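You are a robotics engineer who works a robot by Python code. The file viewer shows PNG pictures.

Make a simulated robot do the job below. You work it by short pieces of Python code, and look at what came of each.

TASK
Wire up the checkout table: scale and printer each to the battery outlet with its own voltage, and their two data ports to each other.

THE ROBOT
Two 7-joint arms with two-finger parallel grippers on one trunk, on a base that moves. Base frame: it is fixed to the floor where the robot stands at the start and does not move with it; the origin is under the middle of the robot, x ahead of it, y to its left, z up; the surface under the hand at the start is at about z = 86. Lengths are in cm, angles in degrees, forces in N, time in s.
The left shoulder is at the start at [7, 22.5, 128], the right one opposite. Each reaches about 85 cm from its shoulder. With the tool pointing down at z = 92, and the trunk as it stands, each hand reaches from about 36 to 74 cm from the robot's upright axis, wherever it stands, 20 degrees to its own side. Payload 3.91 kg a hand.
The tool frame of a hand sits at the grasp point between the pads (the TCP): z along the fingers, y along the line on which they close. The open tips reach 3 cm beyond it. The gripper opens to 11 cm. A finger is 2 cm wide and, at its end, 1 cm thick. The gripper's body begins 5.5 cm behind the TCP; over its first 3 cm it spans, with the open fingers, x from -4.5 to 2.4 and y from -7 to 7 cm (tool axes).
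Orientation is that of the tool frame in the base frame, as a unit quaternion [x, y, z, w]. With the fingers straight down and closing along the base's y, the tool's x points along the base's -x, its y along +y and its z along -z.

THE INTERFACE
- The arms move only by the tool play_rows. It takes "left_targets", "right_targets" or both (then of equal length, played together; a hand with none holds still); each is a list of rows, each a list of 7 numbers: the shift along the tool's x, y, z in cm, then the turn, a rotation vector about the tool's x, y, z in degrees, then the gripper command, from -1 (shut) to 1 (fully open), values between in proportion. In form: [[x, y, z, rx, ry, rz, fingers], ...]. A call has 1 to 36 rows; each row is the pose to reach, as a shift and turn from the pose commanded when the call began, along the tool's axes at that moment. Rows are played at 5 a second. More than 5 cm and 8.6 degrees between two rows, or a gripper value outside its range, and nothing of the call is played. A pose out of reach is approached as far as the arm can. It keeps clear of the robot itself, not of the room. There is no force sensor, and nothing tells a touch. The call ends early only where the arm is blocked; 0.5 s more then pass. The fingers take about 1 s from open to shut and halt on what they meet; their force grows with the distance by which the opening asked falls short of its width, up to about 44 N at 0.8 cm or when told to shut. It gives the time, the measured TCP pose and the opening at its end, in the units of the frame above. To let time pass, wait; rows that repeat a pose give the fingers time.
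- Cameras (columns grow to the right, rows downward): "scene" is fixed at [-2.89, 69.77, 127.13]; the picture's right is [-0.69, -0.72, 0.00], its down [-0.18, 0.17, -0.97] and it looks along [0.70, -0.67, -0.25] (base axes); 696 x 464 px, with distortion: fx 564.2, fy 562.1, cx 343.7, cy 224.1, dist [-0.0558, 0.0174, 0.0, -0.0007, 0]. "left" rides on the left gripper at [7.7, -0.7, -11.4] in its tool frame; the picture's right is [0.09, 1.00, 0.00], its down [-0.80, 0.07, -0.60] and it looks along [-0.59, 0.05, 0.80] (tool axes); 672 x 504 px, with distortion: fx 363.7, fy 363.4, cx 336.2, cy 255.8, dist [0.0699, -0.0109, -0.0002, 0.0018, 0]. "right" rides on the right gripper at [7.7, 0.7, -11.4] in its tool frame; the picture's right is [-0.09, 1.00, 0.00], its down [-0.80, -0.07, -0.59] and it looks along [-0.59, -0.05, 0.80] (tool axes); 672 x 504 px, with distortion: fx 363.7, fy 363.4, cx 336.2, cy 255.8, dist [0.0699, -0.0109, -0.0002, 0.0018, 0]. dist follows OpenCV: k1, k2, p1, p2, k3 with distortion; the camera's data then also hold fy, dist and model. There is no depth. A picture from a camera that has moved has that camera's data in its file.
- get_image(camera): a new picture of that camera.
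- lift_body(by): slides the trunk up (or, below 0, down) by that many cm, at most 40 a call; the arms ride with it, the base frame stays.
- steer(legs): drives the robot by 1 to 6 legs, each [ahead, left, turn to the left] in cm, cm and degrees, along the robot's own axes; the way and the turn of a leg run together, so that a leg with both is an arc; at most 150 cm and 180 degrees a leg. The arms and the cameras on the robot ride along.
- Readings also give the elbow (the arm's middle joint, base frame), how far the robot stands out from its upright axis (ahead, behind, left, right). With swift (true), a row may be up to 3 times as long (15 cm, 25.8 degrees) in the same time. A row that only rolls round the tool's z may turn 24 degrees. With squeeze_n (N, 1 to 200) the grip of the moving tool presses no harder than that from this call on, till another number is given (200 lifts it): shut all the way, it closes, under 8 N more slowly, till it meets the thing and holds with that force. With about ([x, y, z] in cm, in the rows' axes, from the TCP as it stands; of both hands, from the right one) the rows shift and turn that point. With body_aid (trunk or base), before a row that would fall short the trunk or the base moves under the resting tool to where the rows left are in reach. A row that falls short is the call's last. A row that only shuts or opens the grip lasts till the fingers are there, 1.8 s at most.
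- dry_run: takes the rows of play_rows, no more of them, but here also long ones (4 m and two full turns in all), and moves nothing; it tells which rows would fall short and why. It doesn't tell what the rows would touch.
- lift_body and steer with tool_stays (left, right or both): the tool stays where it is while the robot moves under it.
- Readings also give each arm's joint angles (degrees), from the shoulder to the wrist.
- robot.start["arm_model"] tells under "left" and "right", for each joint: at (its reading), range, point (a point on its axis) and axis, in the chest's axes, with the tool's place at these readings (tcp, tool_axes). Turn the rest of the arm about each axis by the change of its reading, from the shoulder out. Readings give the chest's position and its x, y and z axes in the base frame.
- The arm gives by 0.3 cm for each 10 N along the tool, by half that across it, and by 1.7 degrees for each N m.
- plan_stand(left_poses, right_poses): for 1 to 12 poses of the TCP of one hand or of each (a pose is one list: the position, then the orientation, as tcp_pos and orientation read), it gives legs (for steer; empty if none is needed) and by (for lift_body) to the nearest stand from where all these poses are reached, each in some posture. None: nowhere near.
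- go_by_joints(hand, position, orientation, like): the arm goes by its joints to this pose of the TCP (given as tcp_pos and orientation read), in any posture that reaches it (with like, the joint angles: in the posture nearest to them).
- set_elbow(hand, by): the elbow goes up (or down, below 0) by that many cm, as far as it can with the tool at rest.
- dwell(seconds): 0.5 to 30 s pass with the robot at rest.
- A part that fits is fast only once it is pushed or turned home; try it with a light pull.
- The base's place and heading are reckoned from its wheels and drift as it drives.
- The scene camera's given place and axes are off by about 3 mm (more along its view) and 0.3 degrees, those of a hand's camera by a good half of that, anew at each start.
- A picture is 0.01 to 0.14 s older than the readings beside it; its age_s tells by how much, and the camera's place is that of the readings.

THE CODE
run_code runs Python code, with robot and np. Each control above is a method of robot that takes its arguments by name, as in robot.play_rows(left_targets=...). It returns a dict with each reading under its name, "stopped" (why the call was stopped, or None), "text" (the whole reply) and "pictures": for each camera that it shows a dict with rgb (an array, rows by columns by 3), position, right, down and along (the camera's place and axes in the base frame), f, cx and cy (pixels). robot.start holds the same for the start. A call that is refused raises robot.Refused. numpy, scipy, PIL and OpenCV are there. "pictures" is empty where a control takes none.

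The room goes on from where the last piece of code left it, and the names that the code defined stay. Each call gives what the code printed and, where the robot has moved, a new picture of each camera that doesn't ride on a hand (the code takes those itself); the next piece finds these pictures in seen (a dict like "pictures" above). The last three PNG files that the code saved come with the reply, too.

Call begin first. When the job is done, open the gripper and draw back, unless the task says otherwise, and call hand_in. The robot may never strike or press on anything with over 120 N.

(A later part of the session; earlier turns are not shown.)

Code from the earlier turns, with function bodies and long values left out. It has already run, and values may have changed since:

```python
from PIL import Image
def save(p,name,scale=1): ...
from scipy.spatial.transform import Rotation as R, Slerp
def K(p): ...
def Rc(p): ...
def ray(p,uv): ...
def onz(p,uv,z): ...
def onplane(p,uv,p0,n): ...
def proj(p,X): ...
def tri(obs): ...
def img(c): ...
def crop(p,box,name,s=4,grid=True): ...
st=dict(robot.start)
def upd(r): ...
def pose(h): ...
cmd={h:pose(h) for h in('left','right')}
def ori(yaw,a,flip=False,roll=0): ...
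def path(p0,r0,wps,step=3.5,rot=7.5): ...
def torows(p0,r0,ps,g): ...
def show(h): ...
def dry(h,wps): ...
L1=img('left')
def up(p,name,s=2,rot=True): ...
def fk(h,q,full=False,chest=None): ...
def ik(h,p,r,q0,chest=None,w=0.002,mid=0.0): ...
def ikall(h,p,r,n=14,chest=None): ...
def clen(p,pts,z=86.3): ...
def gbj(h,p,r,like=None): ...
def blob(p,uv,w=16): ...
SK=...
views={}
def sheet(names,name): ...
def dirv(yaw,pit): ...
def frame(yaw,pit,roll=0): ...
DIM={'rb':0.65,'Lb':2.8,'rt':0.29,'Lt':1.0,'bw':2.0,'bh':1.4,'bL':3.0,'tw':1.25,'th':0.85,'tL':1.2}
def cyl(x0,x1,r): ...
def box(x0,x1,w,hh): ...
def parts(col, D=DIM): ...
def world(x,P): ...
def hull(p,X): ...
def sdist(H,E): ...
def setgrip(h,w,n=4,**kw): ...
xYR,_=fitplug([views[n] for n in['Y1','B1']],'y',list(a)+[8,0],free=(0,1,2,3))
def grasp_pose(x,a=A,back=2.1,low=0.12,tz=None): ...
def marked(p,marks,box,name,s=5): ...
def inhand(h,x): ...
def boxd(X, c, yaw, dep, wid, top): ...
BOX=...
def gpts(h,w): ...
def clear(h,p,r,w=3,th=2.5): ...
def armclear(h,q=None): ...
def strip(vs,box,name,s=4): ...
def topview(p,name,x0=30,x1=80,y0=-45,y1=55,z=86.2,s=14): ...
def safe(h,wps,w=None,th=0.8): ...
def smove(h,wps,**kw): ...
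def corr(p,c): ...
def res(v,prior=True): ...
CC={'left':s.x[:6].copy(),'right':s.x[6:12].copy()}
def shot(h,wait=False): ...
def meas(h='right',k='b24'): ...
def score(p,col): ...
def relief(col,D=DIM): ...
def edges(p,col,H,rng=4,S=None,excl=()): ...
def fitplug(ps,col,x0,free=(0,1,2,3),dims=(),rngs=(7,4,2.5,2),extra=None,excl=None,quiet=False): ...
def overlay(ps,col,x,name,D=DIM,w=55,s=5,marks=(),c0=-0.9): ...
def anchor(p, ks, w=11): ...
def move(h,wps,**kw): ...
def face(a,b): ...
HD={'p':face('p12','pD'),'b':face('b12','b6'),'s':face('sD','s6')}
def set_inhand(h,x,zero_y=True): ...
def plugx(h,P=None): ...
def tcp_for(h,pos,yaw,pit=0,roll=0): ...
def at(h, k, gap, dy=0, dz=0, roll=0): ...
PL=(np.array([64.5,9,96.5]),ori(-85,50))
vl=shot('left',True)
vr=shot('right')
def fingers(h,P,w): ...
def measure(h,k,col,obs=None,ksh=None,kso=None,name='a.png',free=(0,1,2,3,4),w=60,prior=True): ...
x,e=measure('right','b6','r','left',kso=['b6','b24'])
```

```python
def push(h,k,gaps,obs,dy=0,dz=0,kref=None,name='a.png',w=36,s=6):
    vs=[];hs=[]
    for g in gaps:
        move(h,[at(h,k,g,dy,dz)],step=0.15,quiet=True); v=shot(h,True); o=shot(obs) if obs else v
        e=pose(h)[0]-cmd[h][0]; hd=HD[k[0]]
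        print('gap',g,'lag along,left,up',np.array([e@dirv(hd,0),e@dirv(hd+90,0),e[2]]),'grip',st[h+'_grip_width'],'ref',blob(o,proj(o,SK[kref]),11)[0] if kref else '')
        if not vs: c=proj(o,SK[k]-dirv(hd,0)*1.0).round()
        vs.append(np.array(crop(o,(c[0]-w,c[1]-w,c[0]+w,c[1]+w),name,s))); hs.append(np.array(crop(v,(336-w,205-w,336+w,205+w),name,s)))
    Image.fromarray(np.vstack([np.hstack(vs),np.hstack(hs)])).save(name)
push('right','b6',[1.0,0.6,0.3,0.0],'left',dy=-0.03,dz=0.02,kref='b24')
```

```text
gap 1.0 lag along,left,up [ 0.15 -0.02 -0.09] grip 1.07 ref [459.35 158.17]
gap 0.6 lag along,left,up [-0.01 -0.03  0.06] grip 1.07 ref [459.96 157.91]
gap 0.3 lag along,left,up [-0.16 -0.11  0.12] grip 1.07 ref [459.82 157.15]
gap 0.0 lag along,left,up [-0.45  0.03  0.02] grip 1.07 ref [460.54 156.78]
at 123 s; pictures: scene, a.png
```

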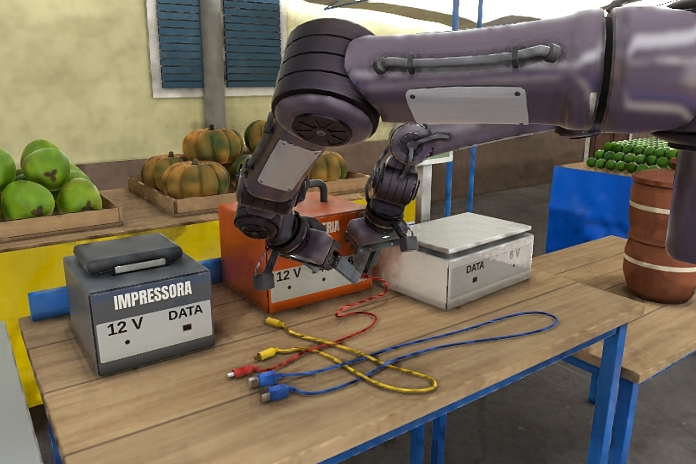

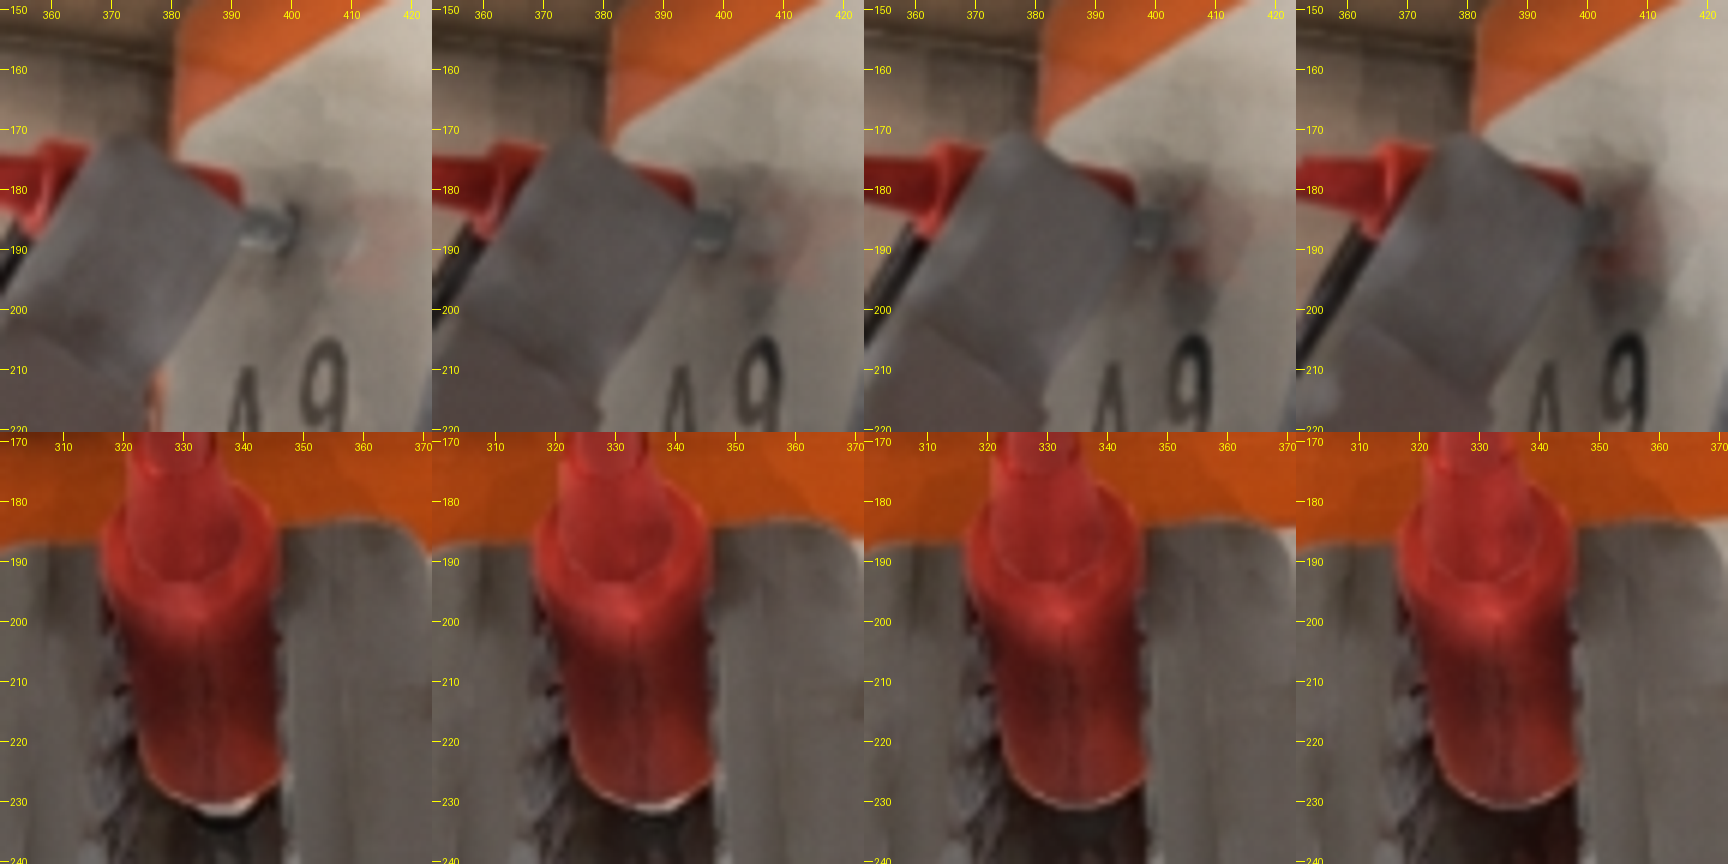

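```python
push('right','b6',[-0.15,-0.3,-0.45],'left',dy=-0.03,dz=0.02,kref='b24')
```

```text
gap -0.15 lag along,left,up [-0.32 -0.06  0.11] grip 1.07 ref [460.05 156.77]
gap -0.3 lag along,left,up [-0.3  -0.13  0.12] grip 1.07 ref [459.92 157.02]
gap -0.45 lag along,left,up [-0.34  0.02  0.15] grip 1.07 ref [460.12 156.87]
at 127 s; pictures: scene, a.png
```

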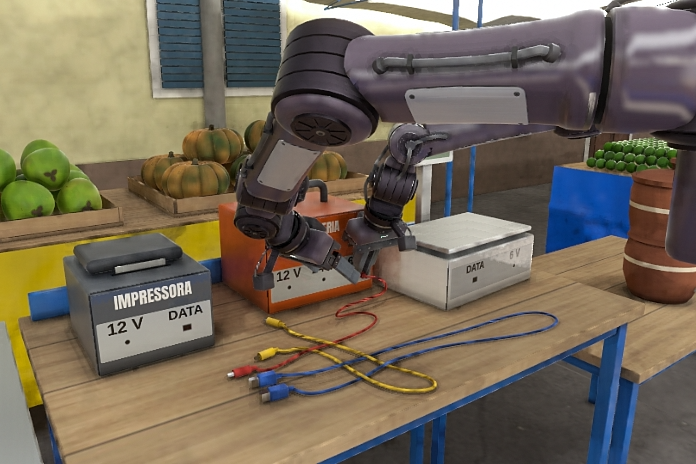

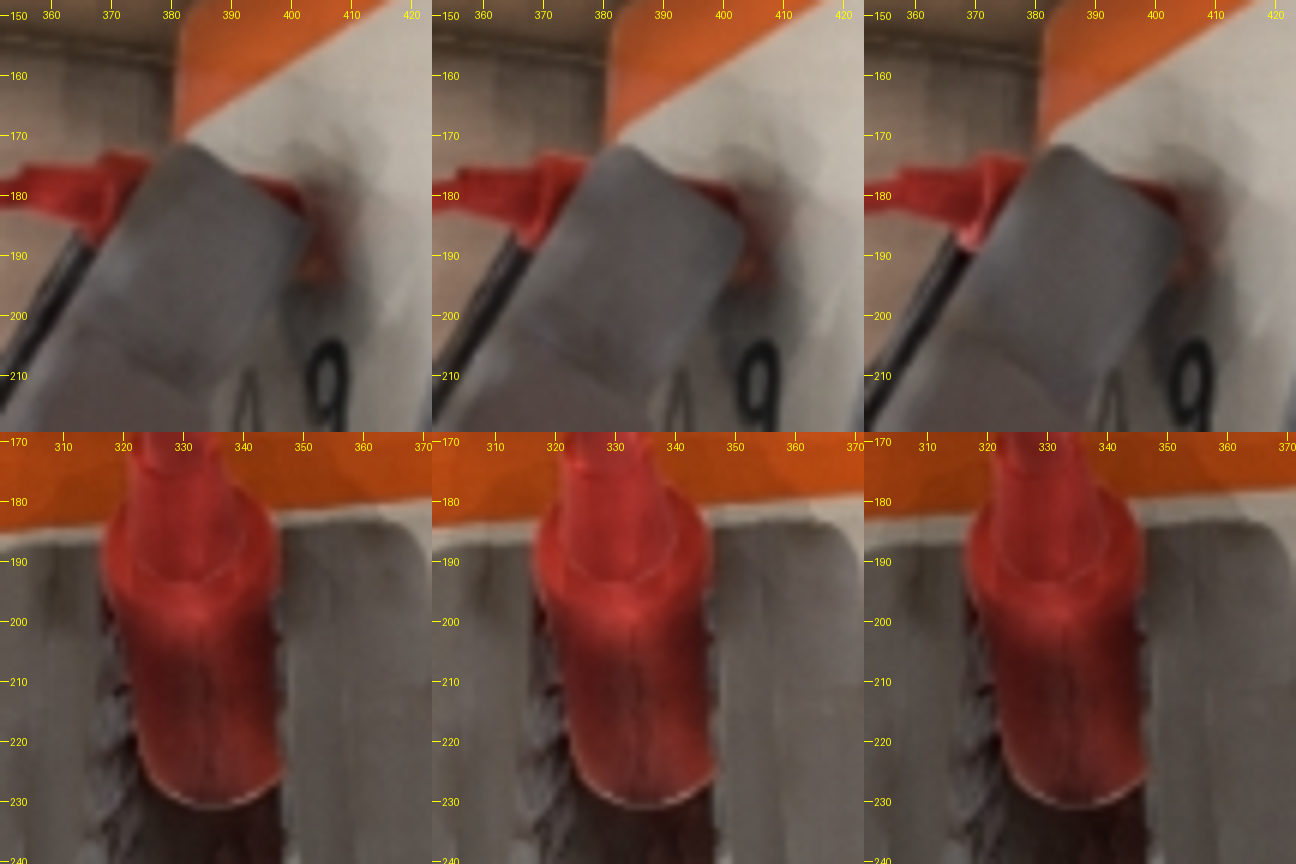

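```python
push('right','b6',[-0.6,-0.75,-0.3,0.0],'left',dy=-0.03,dz=0.02,kref='b24')
```

```text
gap -0.6 lag along,left,up [-0.48  0.02  0.16] grip 1.07 ref [460.87 156.51]
gap -0.75 lag along,left,up [-0.62  0.02  0.18] grip 1.07 ref [460.97 156.13]
gap -0.3 lag along,left,up [-0.18  0.03  0.16] grip 1.07 ref [459.84 156.78]
gap 0.0 lag along,left,up [0.1  0.02 0.14] grip 1.07 ref [458.98 157.43]
at 131 s; pictures: scene, a.png
```

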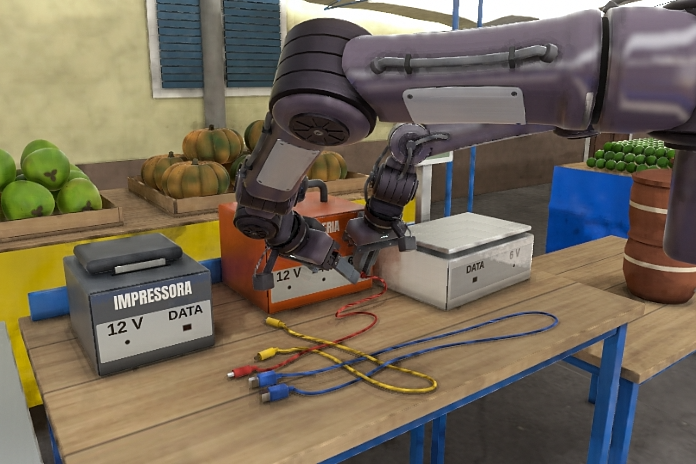

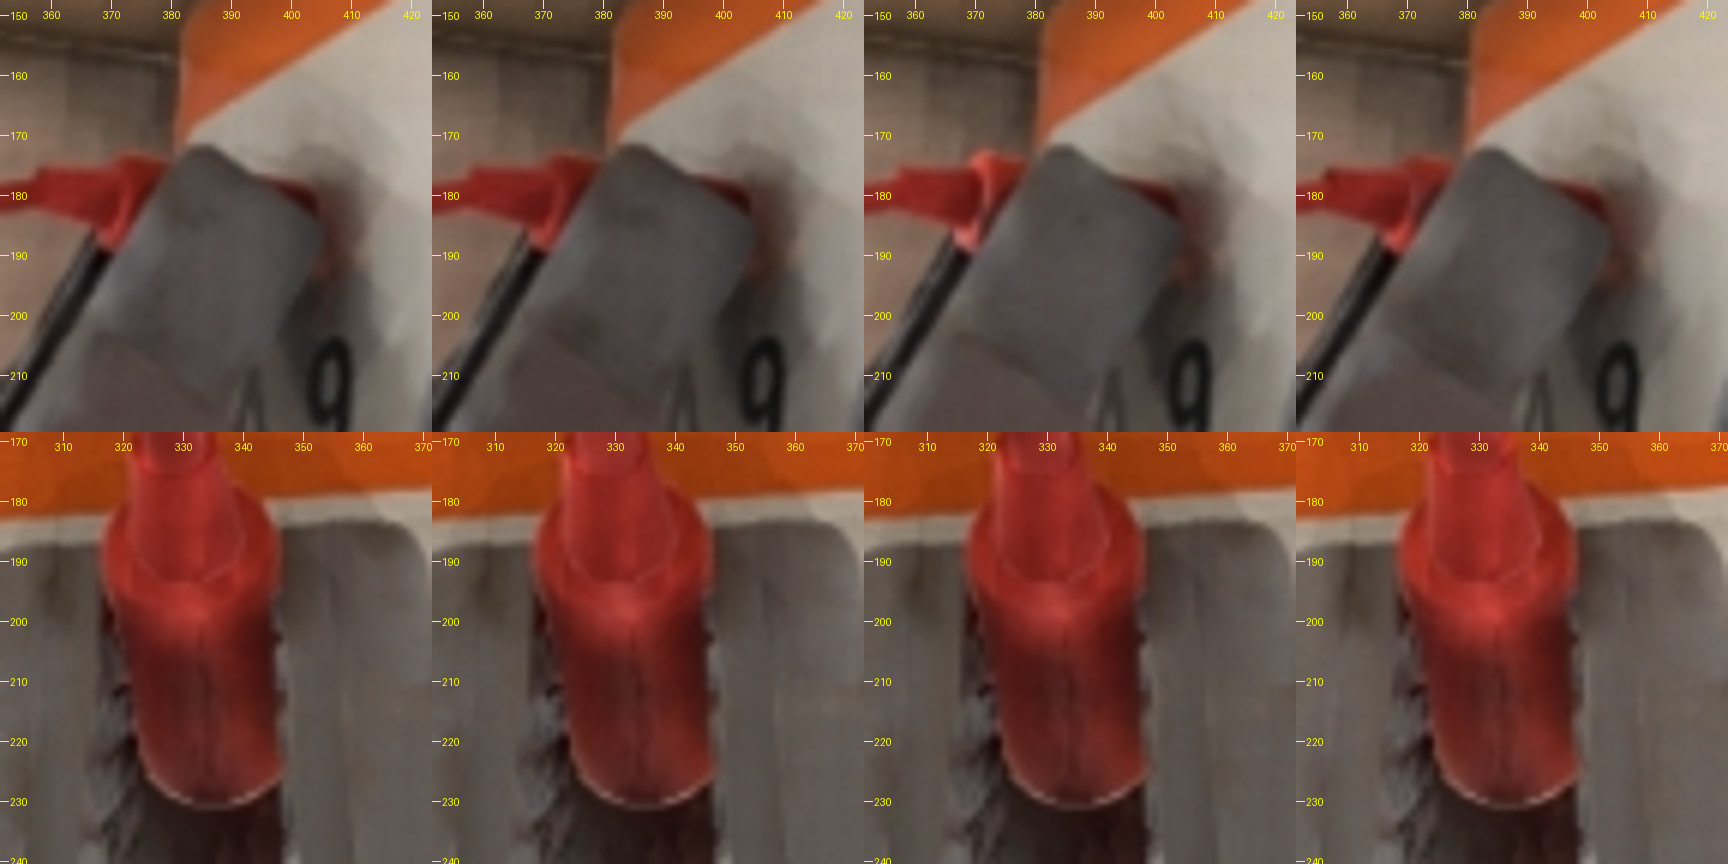

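```python
move('right',[at('right','b6',-0.1,-0.03,0.08)],quiet=True)
setgrip('right',2.6,4)
p,r=cmd['right']; smove('right',[(p+r.apply([0,0,-6]),r)],step=1.2)
def seat(k,col,hands,ks,name='a.png'):
    ps=[]
    for h,kk in zip(hands,ks):
        v=shot(h,True); v=anchor(v,kk,9) if kk else v; v['side']=1; ps.append(v)
    x0=np.r_[SK[k],HD[k[0]],0,0]; x,_=fitplug(ps,col,x0,free=(0,1,2),rngs=(4,2.5,2)); overlay(ps,col,x,name,w=45,s=8)
    d=x[:3]-SK[k]; print('front face along,left,up',np.array([d@dirv(x0[3],0),d@dirv(x0[3]+90,0),d[2]]))
seat('b6','r',['left','right'],[['b24'],['b24','b12']])
```

```text
right grip 2.59
Traceback (most recent call last):
  File "code42", line 4, in <module>
    p,r=cmd['right']; smove('right',[(p+r.apply([0,0,-6]),r)],step=1.2)
                      ~~~~~^^^^^^^^^^^^^^^^^^^^^^^^^^^^^^^^^^^^^^^^^^^^
  File "code27", line 13, in smove
    safe(h,wps); return move(h,wps,**kw)
    ~~~~^^^^^^^
  File "code27", line 11, in safe
    if bad: raise RuntimeError(str(bad))
            ^^^^^^^^^^^^^^^^^^^^^^^^^^^^
RuntimeError: {'tip-battery': 0.6}
at 133 s; pictures: scene
```

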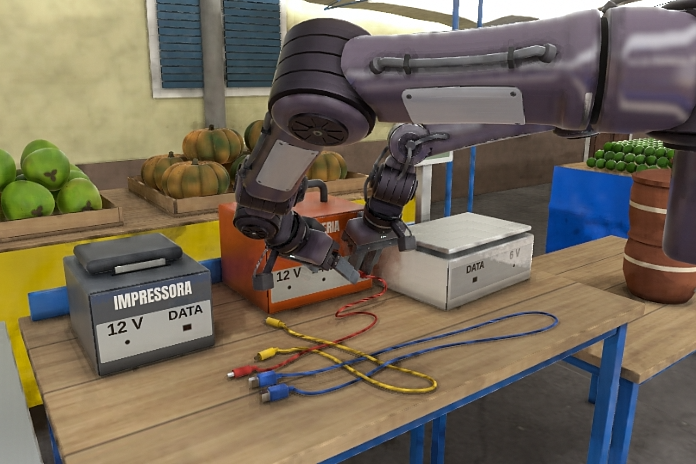

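```python
BOX['battery']=(tuple((SK['b12']+dirv(HD['b']+90,0)*4.3)[:2]),HD['b'],17,23.3,103.2)
BOX['printer']=(tuple((SK['p12']+dirv(HD['p']+90,0)*4.4)[:2]),HD['p'],20,17.9,99.0)
BOX['scale']=(tuple((SK['sD']+dirv(HD['s']+90,0)*8.0)[:2]),HD['s'],28,27.2,98.2)
p,r=cmd['right']; move('right',[(p+r.apply([0,0,-6]),r)],step=1.2)
def seat(k,col,hands,ks,name='a.png'):
    ps=[]
    for h,kk in zip(hands,ks):
        v=shot(h,True); v=anchor(v,kk,9) if kk else v; v['side']=1; ps.append(v)
    x0=np.r_[SK[k],HD[k[0]],0,0]; x,_=fitplug(ps,col,x0,free=(0,1,2),rngs=(4,2.5,2)); overlay(ps,col,x,name,w=45,s=8)
    d=x[:3]-SK[k]; print('front face along,left,up',np.array([d@dirv(x0[3],0),d@dirv(x0[3]+90,0),d[2]]))
seat('b6','r',['left','right'],[['b24'],['b24','b12']])
```

```text
right t 134.5 pos [66.1  -4.01 98.37] z [ 0.46 -0.07 -0.89] y [ 0.14  0.99 -0.  ] grip 2.59 J [87.4, 9.3, -96.3, 61.9, -68.7, -23.3, 148.1] elbow [36.81, -25.21, 126.36]
  err [-0.03 -0.08 -0.  ] [-0.17  0.03  0.29]
anchor [('b24', array([ 0.7 , -1.96]))]
anchor [('b24', array([0.43, 2.09])), ('b12', array([-1.68,  1.35]))]
fit [71.3  -4.66 90.51 -8.36  0.    0.  ] {} n [46, 49] med 0.09
front face along,left,up [-0.05 -0.04  0.05]
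at 135 s; pictures: scene, a.png
```

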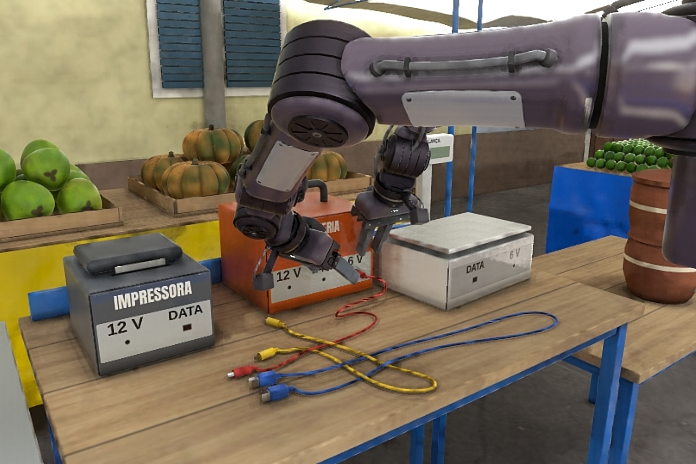

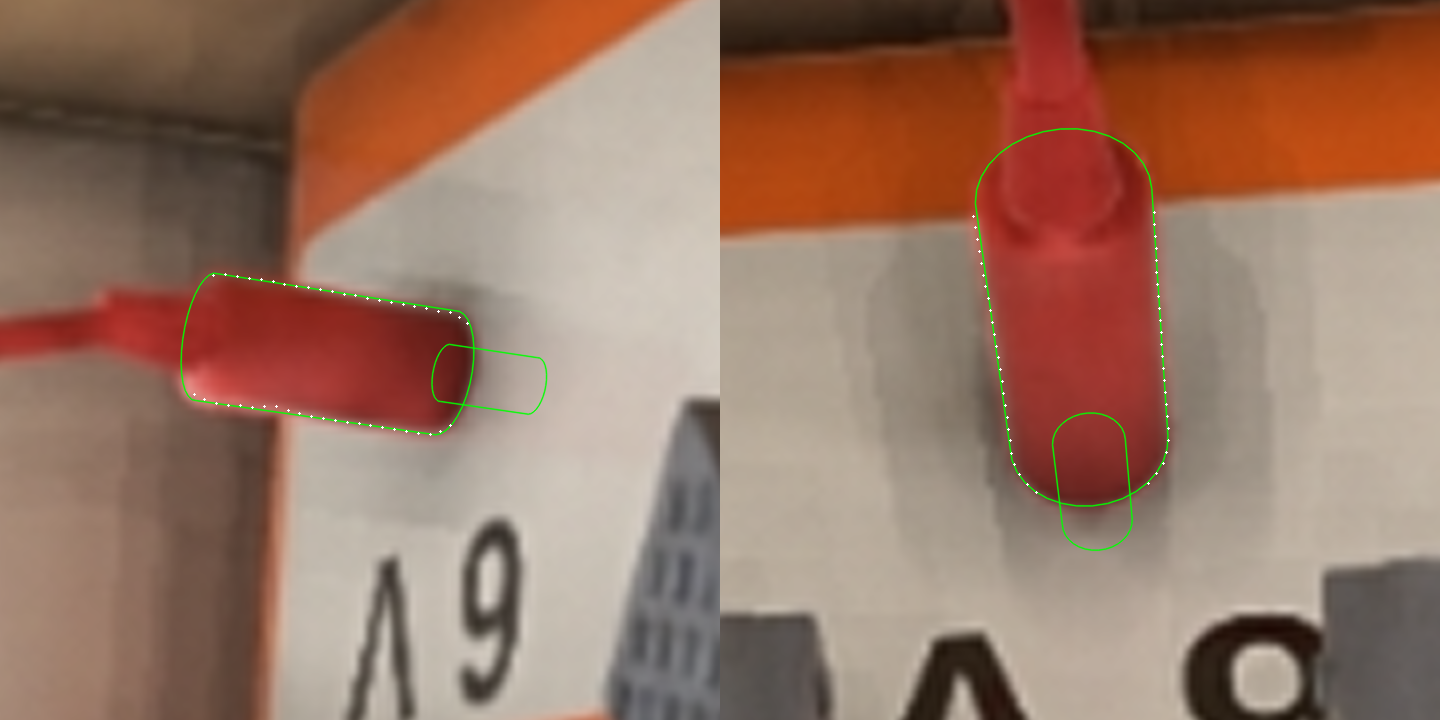

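```python
smove('right',[([60,-4,104],ori(-5,28)),([52,-12,108],ori(10,25)),([46,-27,108],ori(10,25))],step=3)
smove('left',[([60,22,98],ori(-85,45)),([56,37,94],ori(-105,40))],step=2.5)
v=views['D1']=shot('left',True); crop(v,(200,40,520,240),'a.png',5)
smove('left',[([56,36,97],ori(-100,10))],step=2.5)
v=views['D2']=shot('left',True); crop(v,(200,80,520,280),'b.png',5)
```

```text
right t 139.2 pos [ 46.07 -26.86 108.05] z [ 0.42  0.07 -0.91] y [-0.17  0.98 -0.  ] grip 2.59 J [106.1, 74.8, -98.3, 127.6, -74.7, -9.5, 131.9] elbow [16.63, -50.78, 130.58]
  err [0.07 0.14 0.05] [-0.21  0.06 -0.06]
left t 142.3 pos [56.03 36.68 94.14] z [-0.16 -0.62 -0.77] y [ 0.97 -0.26  0.  ] grip 7.96 J [96.1, 39.2, -145.2, 47.6, -37.7, 75.1, 15.4] elbow [30.98, 40.58, 128.87]
  err [ 0.03 -0.32  0.14] [ 0.28 -0.26  0.12]
left t 144.2 pos [55.94 35.66 97.28] z [-0.02 -0.17 -0.99] y [ 0.99 -0.17  0.  ] grip 7.96 J [105.6, 46.4, -128.1, 71.1, -64.5, 27.7, 16.5] elbow [28.44, 43.32, 132.74]
  err [-0.06 -0.34  0.28] [ 0.29 -0.29  0.5 ]
at 145 s; pictures: scene, a.png, b.png
```

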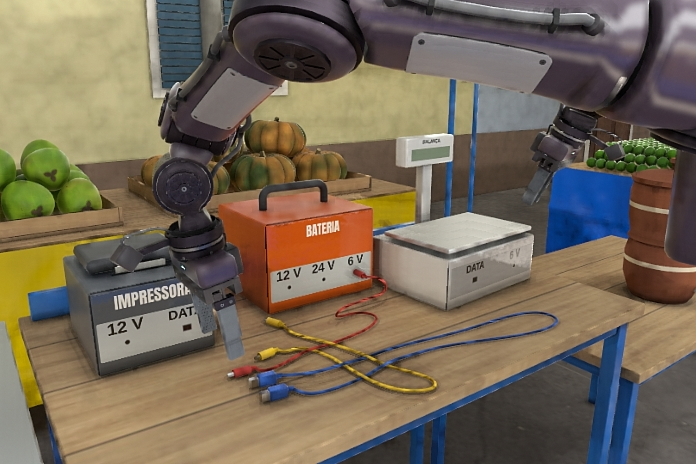

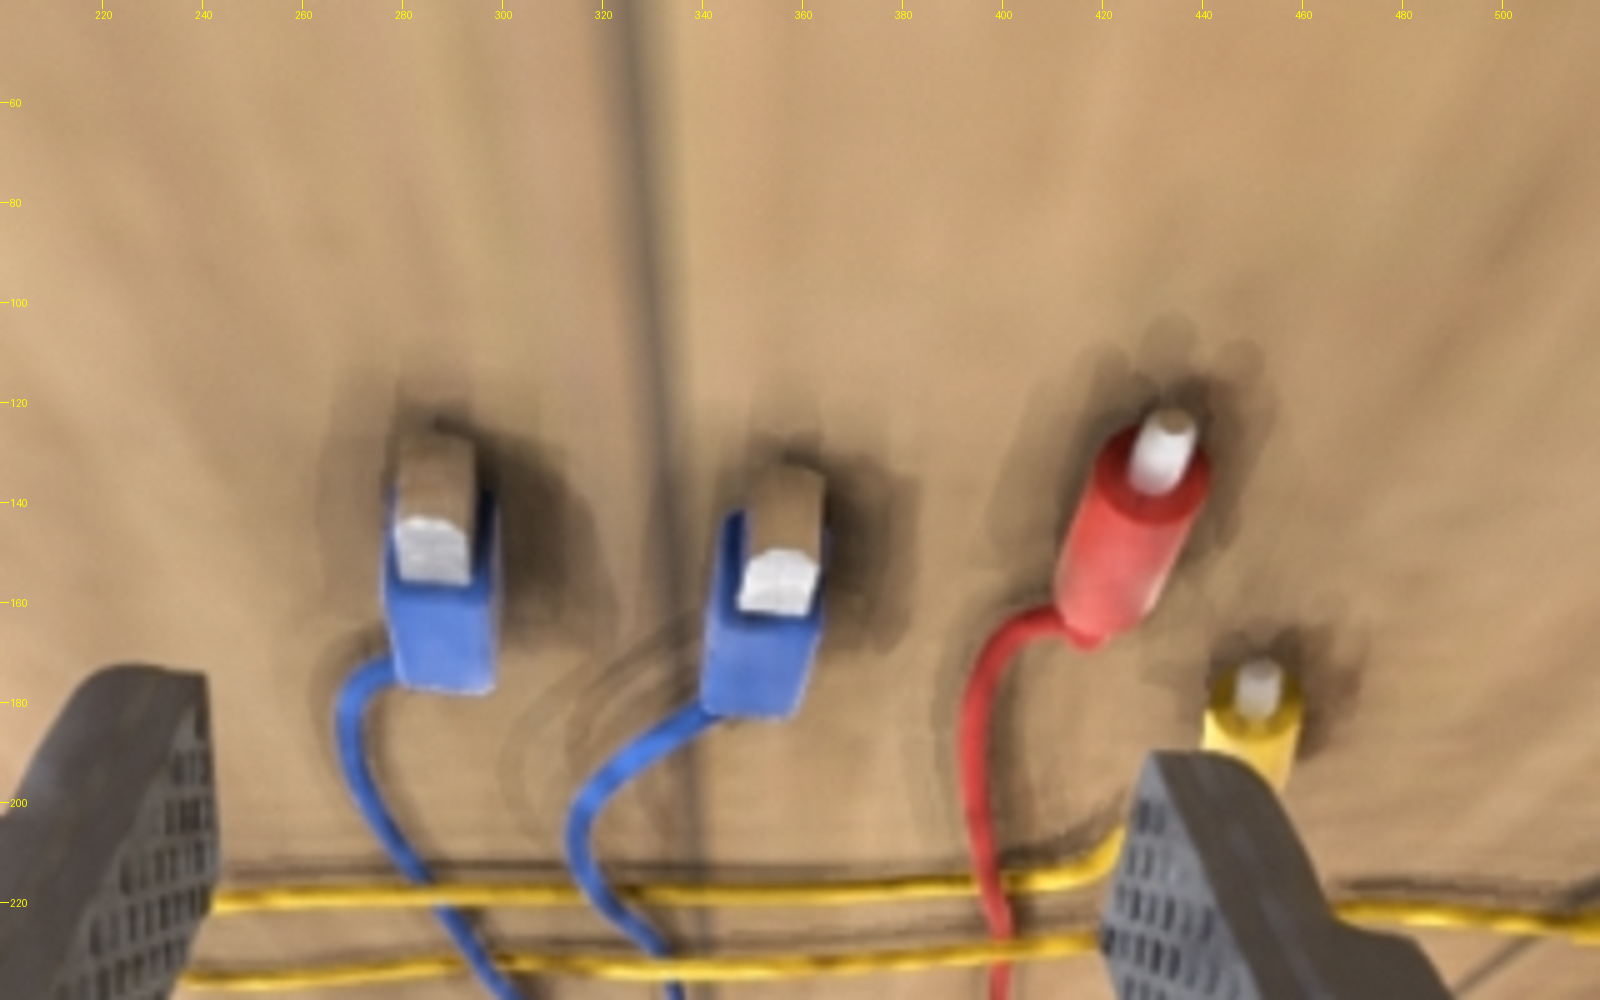

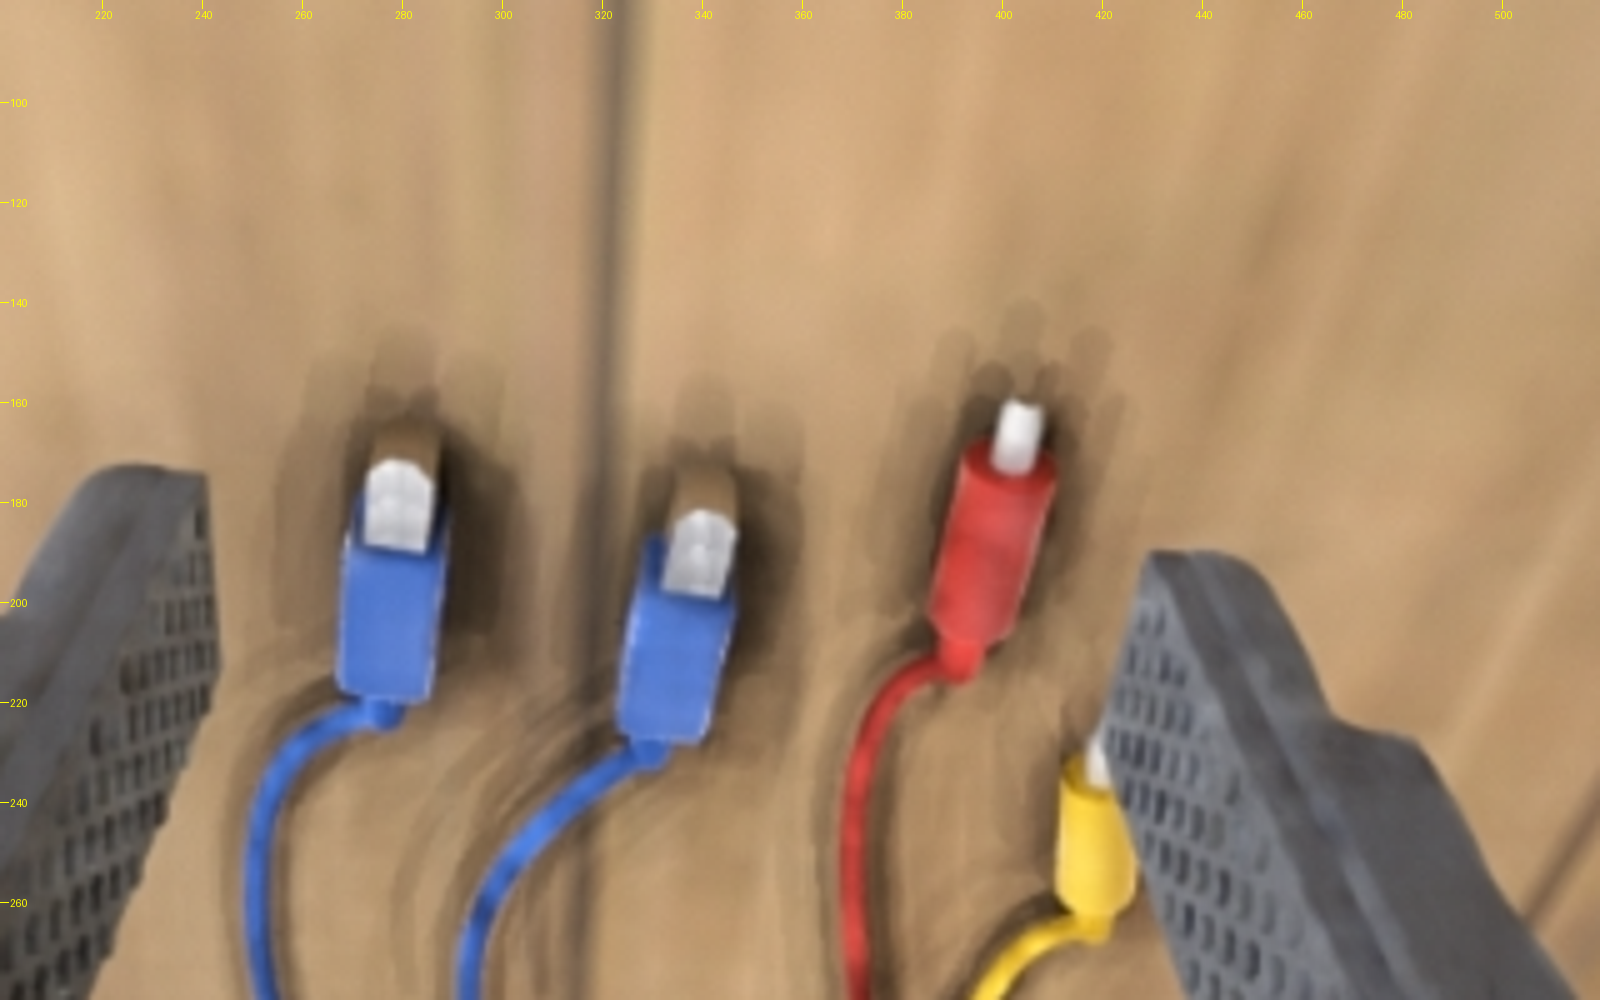

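```python
DIM.update(bw=1.8,bh=1.2,bL=2.6,tw=1.25,th=0.85,tL=1.2)
a=tri([(views['D1'],(287,149)),(views['D2'],(279,186))]); print(a)
a1=tri([(views['D1'],(353,155)),(views['D2'],(337,196))]); print(a1)
L1c=corr(L1,CC['left'])
ps=[views['D1'],views['D2'],views['t1'],L1c]
for p in ps: p['side']=1
xB2,D2=fitplug(ps,'b',[52.1,30.9,86.9,75,0,90],free=(0,1,2,3),dims=('bw','bh','bL'),rngs=(10,7,4,2.5,2))
overlay(ps,'b',xB2,'a.png',D2,w=50)
smove('left',[([58,38,97],ori(-40,40)),([64,35,96],ori(-9,50)),([66.5,33.1,94],ori(-9,55))],step=2)
v=views['D3']=shot('left',True); c=proj(v,SK['pD']); crop(v,(c[0]-40,c[1]-30,c[0]+40,c[1]+30),'b.png',12)
```

```text
(array([51.74, 30.97, 86.69]), [0.02, 0.02])
(array([55.6 , 29.81, 86.63]), [0.02, 0.02])
fit [51.81 31.2  86.69 74.67  0.   90.  ] {'bw': 1.379, 'bh': 1.272, 'bL': 2.661} n [42, 53, 56, 60] med 0.2
left t 148.4 pos [66.44 33.02 94.16] z [ 0.81 -0.12 -0.57] y [0.15 0.99 0.  ] grip 7.96 J [74.3, 61.6, -104.5, 86.7, -5.9, -16.4, 94.0] elbow [22.2, 48.01, 123.27]
  err [-0.06 -0.08  0.16] [ 0.24 -0.1   0.33]
at 149 s; pictures: scene, a.png, b.png
```

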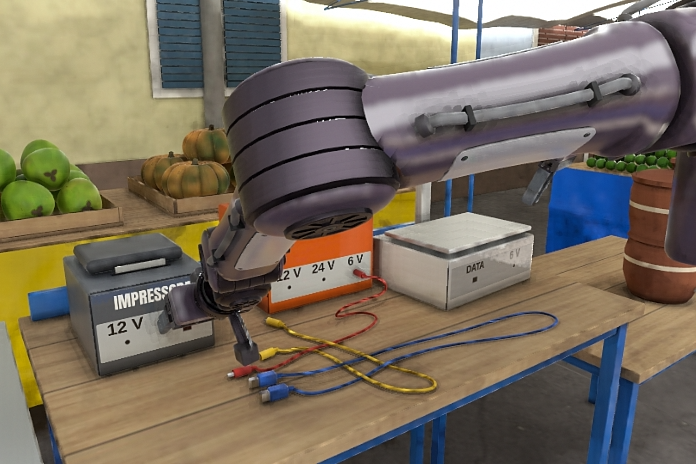

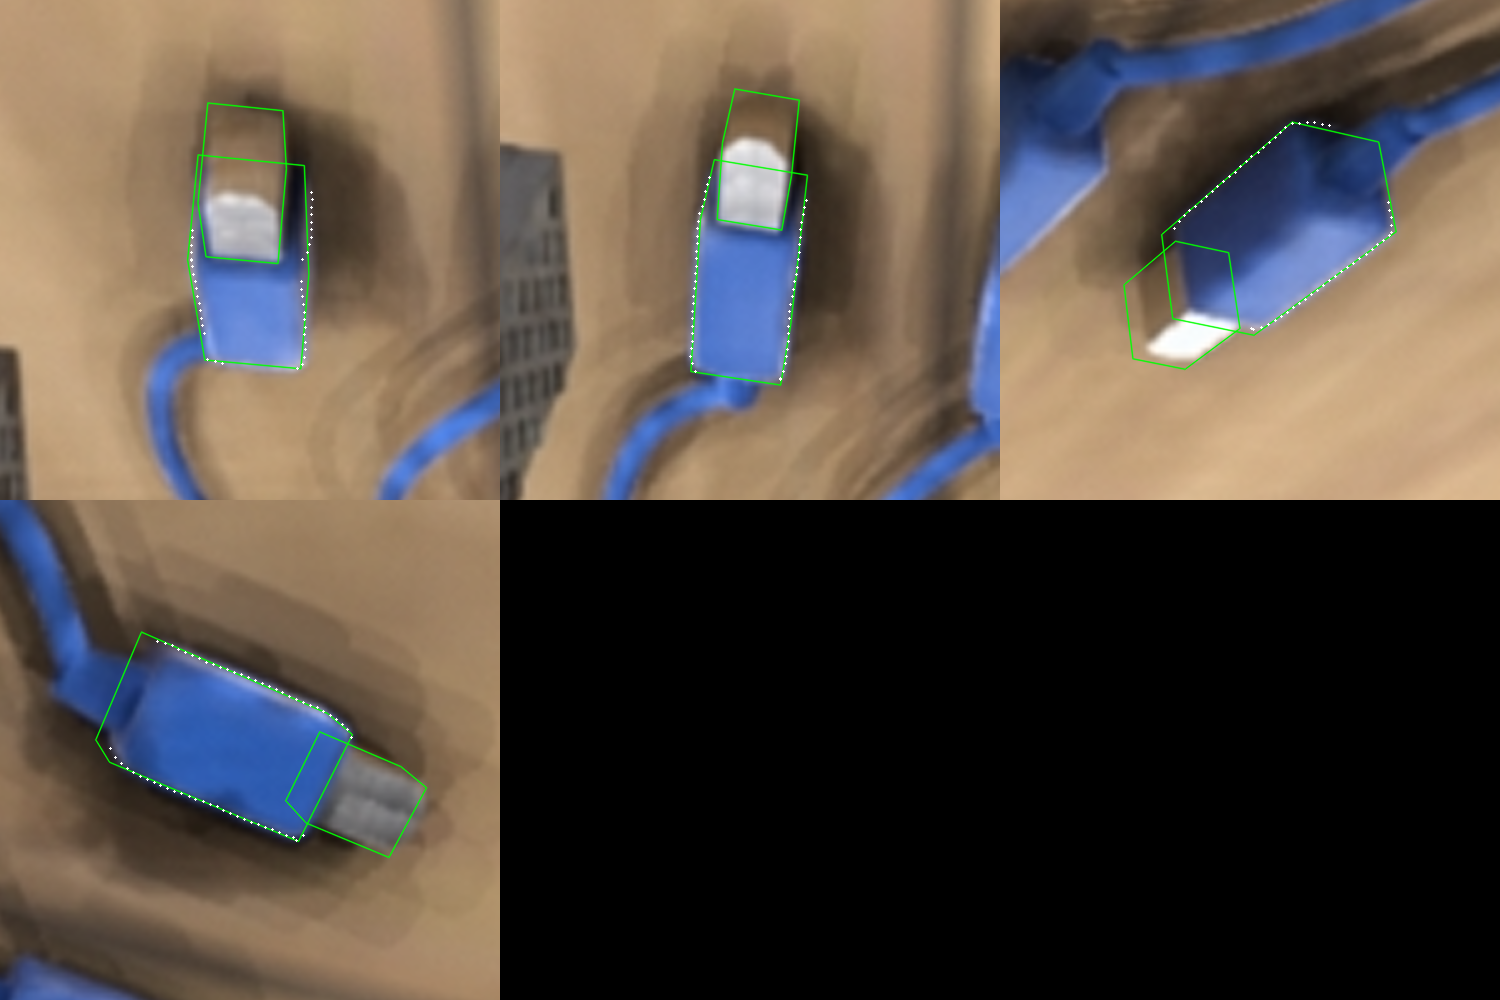

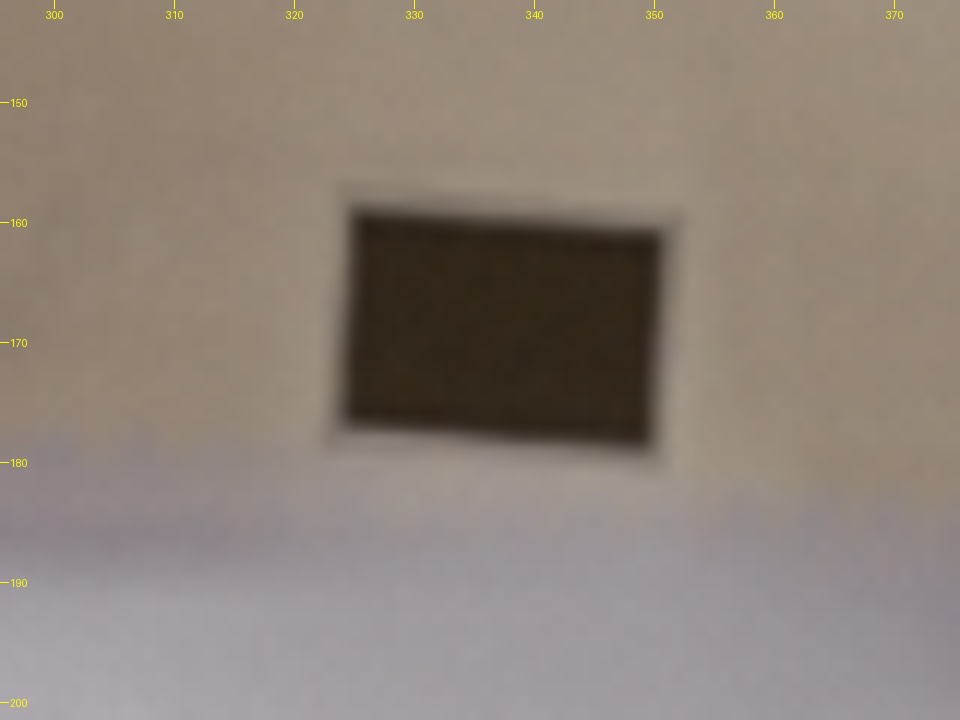

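```python
DIM.update(bw=1.38,bh=1.27,bL=2.66,tw=1.2,th=0.8,tL=1.15)
def sync(h):
    # re-tie my record of the commanded pose to the readings (averaged over small moves)
    es=[]
    for d in([0,0,0.3],[0,0,-0.3])*2:
        p,r=cmd[h]; move(h,[(p+d,r)],quiet=True); upd(robot.dwell(seconds=0.5)); es.append(np.r_[pose(h)[0]-cmd[h][0],(pose(h)[1]*cmd[h][1].inv()).as_rotvec()])
    e=np.mean(es,0); print('sync',e[:3],np.degrees(e[3:])); cmd[h]=(cmd[h][0]+e[:3],R.from_rotvec(e[3:])*cmd[h][1])
x=xYR.copy(); x[3]=8; gp,gr=grasp_pose(x,back=2.15,low=0.1); print(clear('left',gp,gr))
move('left',[([64,33.5,96],ori(-9,45))],g=3/11*2-1,quiet=True)
smove('left',[([64,24,97],ori(0,30)),(gp+[-1,0,3.5],gr)],step=2)
sync('left')
v=shot('left',True)
xYR,_=fitplug([v],'y',np.r_[xYR[:2],86.6,xYR[3]],free=(0,1,3)); overlay([v],'y',xYR,'a.png',w=80)
xt=np.array([45,31,86.6,60,0,0]); pp,pr=grasp_pose(xt,back=2.15,low=0.3)
dry('left',[([58,17,102],ori(15,28)),([46,22,101],ori(40,28)),(pp+[0,0,4],pr),(pp,pr)])
```

```text
{'body-battery': 2.1}
left t 152.5 pos [68.35 15.68 92.78] z [ 0.47  0.07 -0.88] y [-0.14  0.99  0.01] grip 3.0 J [81.7, 24.0, -97.6, 64.0, -57.0, -23.0, 134.2] elbow [34.79, 32.8, 123.38]
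  err [ 0.07 -0.41  0.06] [ 0.33 -0.19  0.24]
sync [ 0.08 -0.15  0.04] [ 0.34 -0.08  0.27]
fit [71.46 16.63 86.6  13.98  0.    0.  ] {} n [78] med 0.29
every row is in reach
at 158 s; pictures: scene, a.png
```

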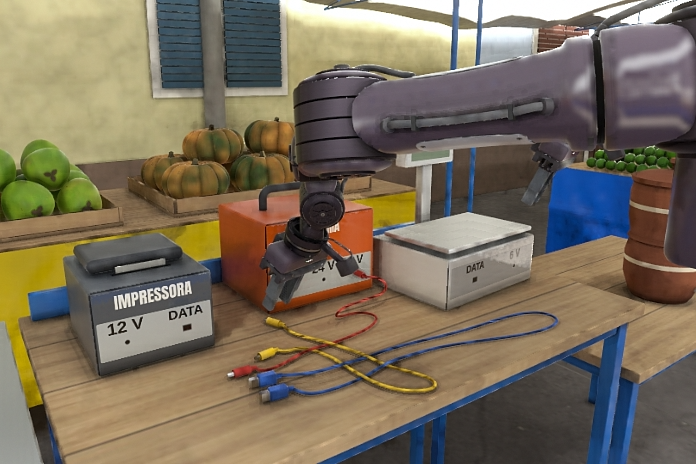

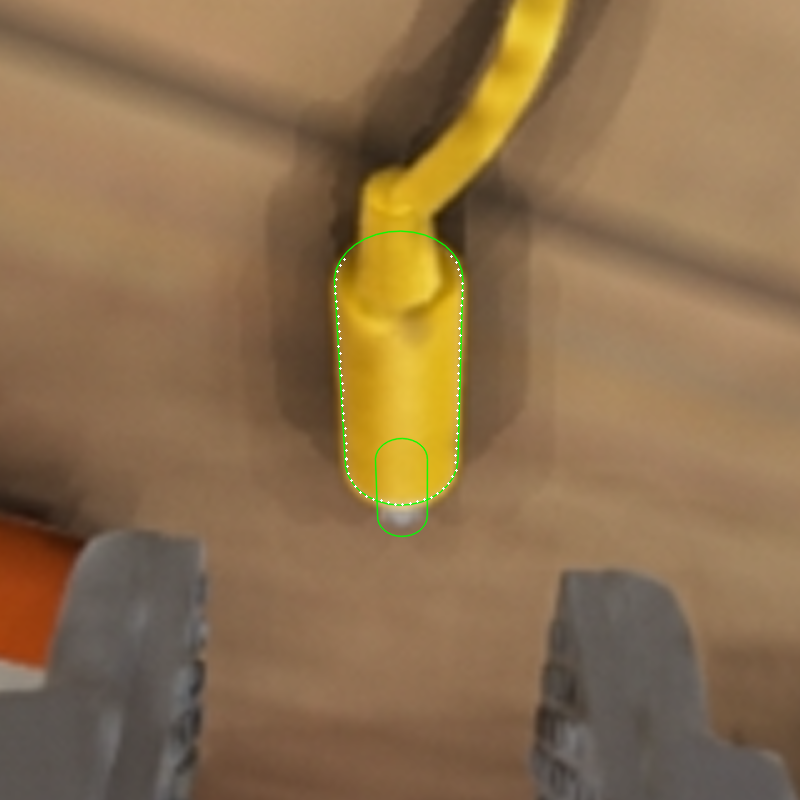

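```python
x=xYR.copy(); x[3]=12; gp,gr=grasp_pose(x,back=2.15,low=0.1)
move('left',[(gp+[0,0,1.2],gr)],step=1.2,quiet=True); move('left',[(gp,gr)],step=0.4)
setgrip('left',0,5)
v1=shot('left')
smove('left',[(gp+[-1.5,0,4],gr),([61,17,101],ori(15,28)),([51,19,106.5],ori(30,28)),([45,25,102],ori(45,28))],step=1.8,rot=5)
v2=shot('left'); strip([v1,v2],(280,130,400,260),'a.png')
```

```text
left t 159.9 pos [68.92 16.02 89.29] z [ 0.46  0.09 -0.88] y [-0.2   0.98 -0.  ] grip 3.0 J [78.6, 20.8, -99.6, 57.6, -53.1, -22.6, 135.0] elbow [35.2, 31.4, 122.04]
  err [ 0.07 -0.05  0.07] [-0.1  -0.05 -0.19]
left grip 1.1
left t 168.9 pos [ 45.01  25.09 102.07] z [ 0.33  0.34 -0.88] y [-0.71  0.71  0.  ] grip 1.1 J [5.4, 25.0, -15.8, 128.4, 1.8, -113.0, 61.5] elbow [11.58, 34.53, 100.73]
  err [0.01 0.09 0.07] [ 0.15 -0.01  0.12]
at 169 s; pictures: scene, a.png
```

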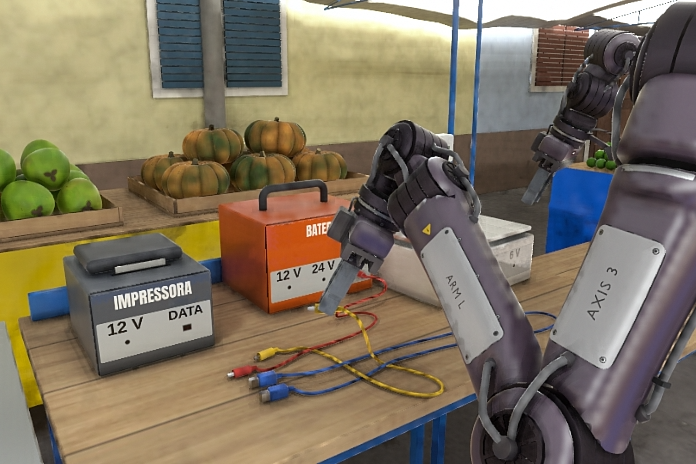

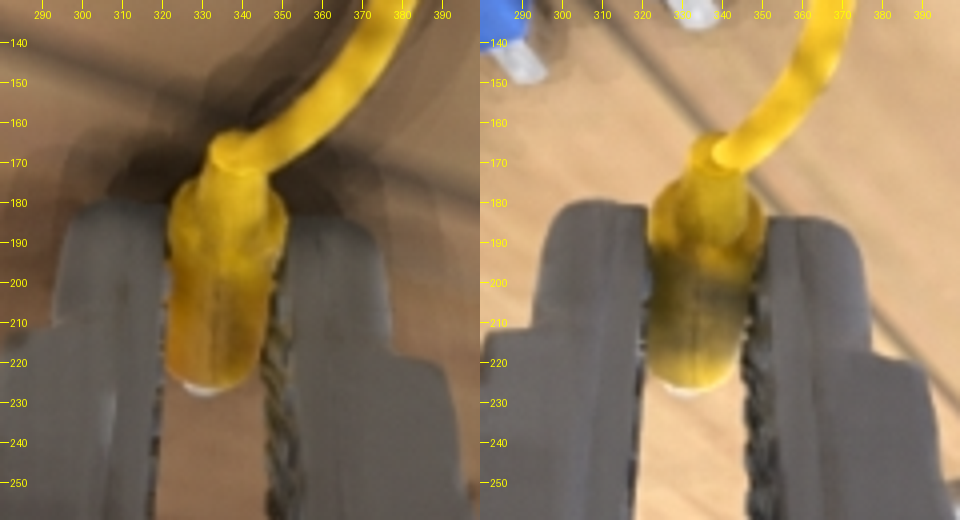

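```python
xt=np.array([45.5,32.5,86.6,50,0,0]); pp,pr=grasp_pose(xt,back=2.15,low=0.15)
dry('left',[(pp+[0,-1,6],pr),(pp,pr)])
smove('left',[(pp+[0,-1,6],pr),(pp+[0,0,1.5],pr)],step=1.5)
v=shot('left',True); crop(v,(0,0,672,330),'a.png',2); topview(img('scene'),'b.png')
```

```text
every row is in reach
left t 172.1 pos [43.77 30.4  90.8 ] z [ 0.3   0.36 -0.88] y [-0.77  0.64 -0.  ] grip 1.1 J [-8.9, 29.8, -12.3, 119.8, 6.0, -93.2, 65.1] elbow [4.6, 37.07, 101.66]
  err [-0.01 -0.05  0.03] [-0.16 -0.05  0.08]
at 173 s; pictures: scene, a.png, b.png
```

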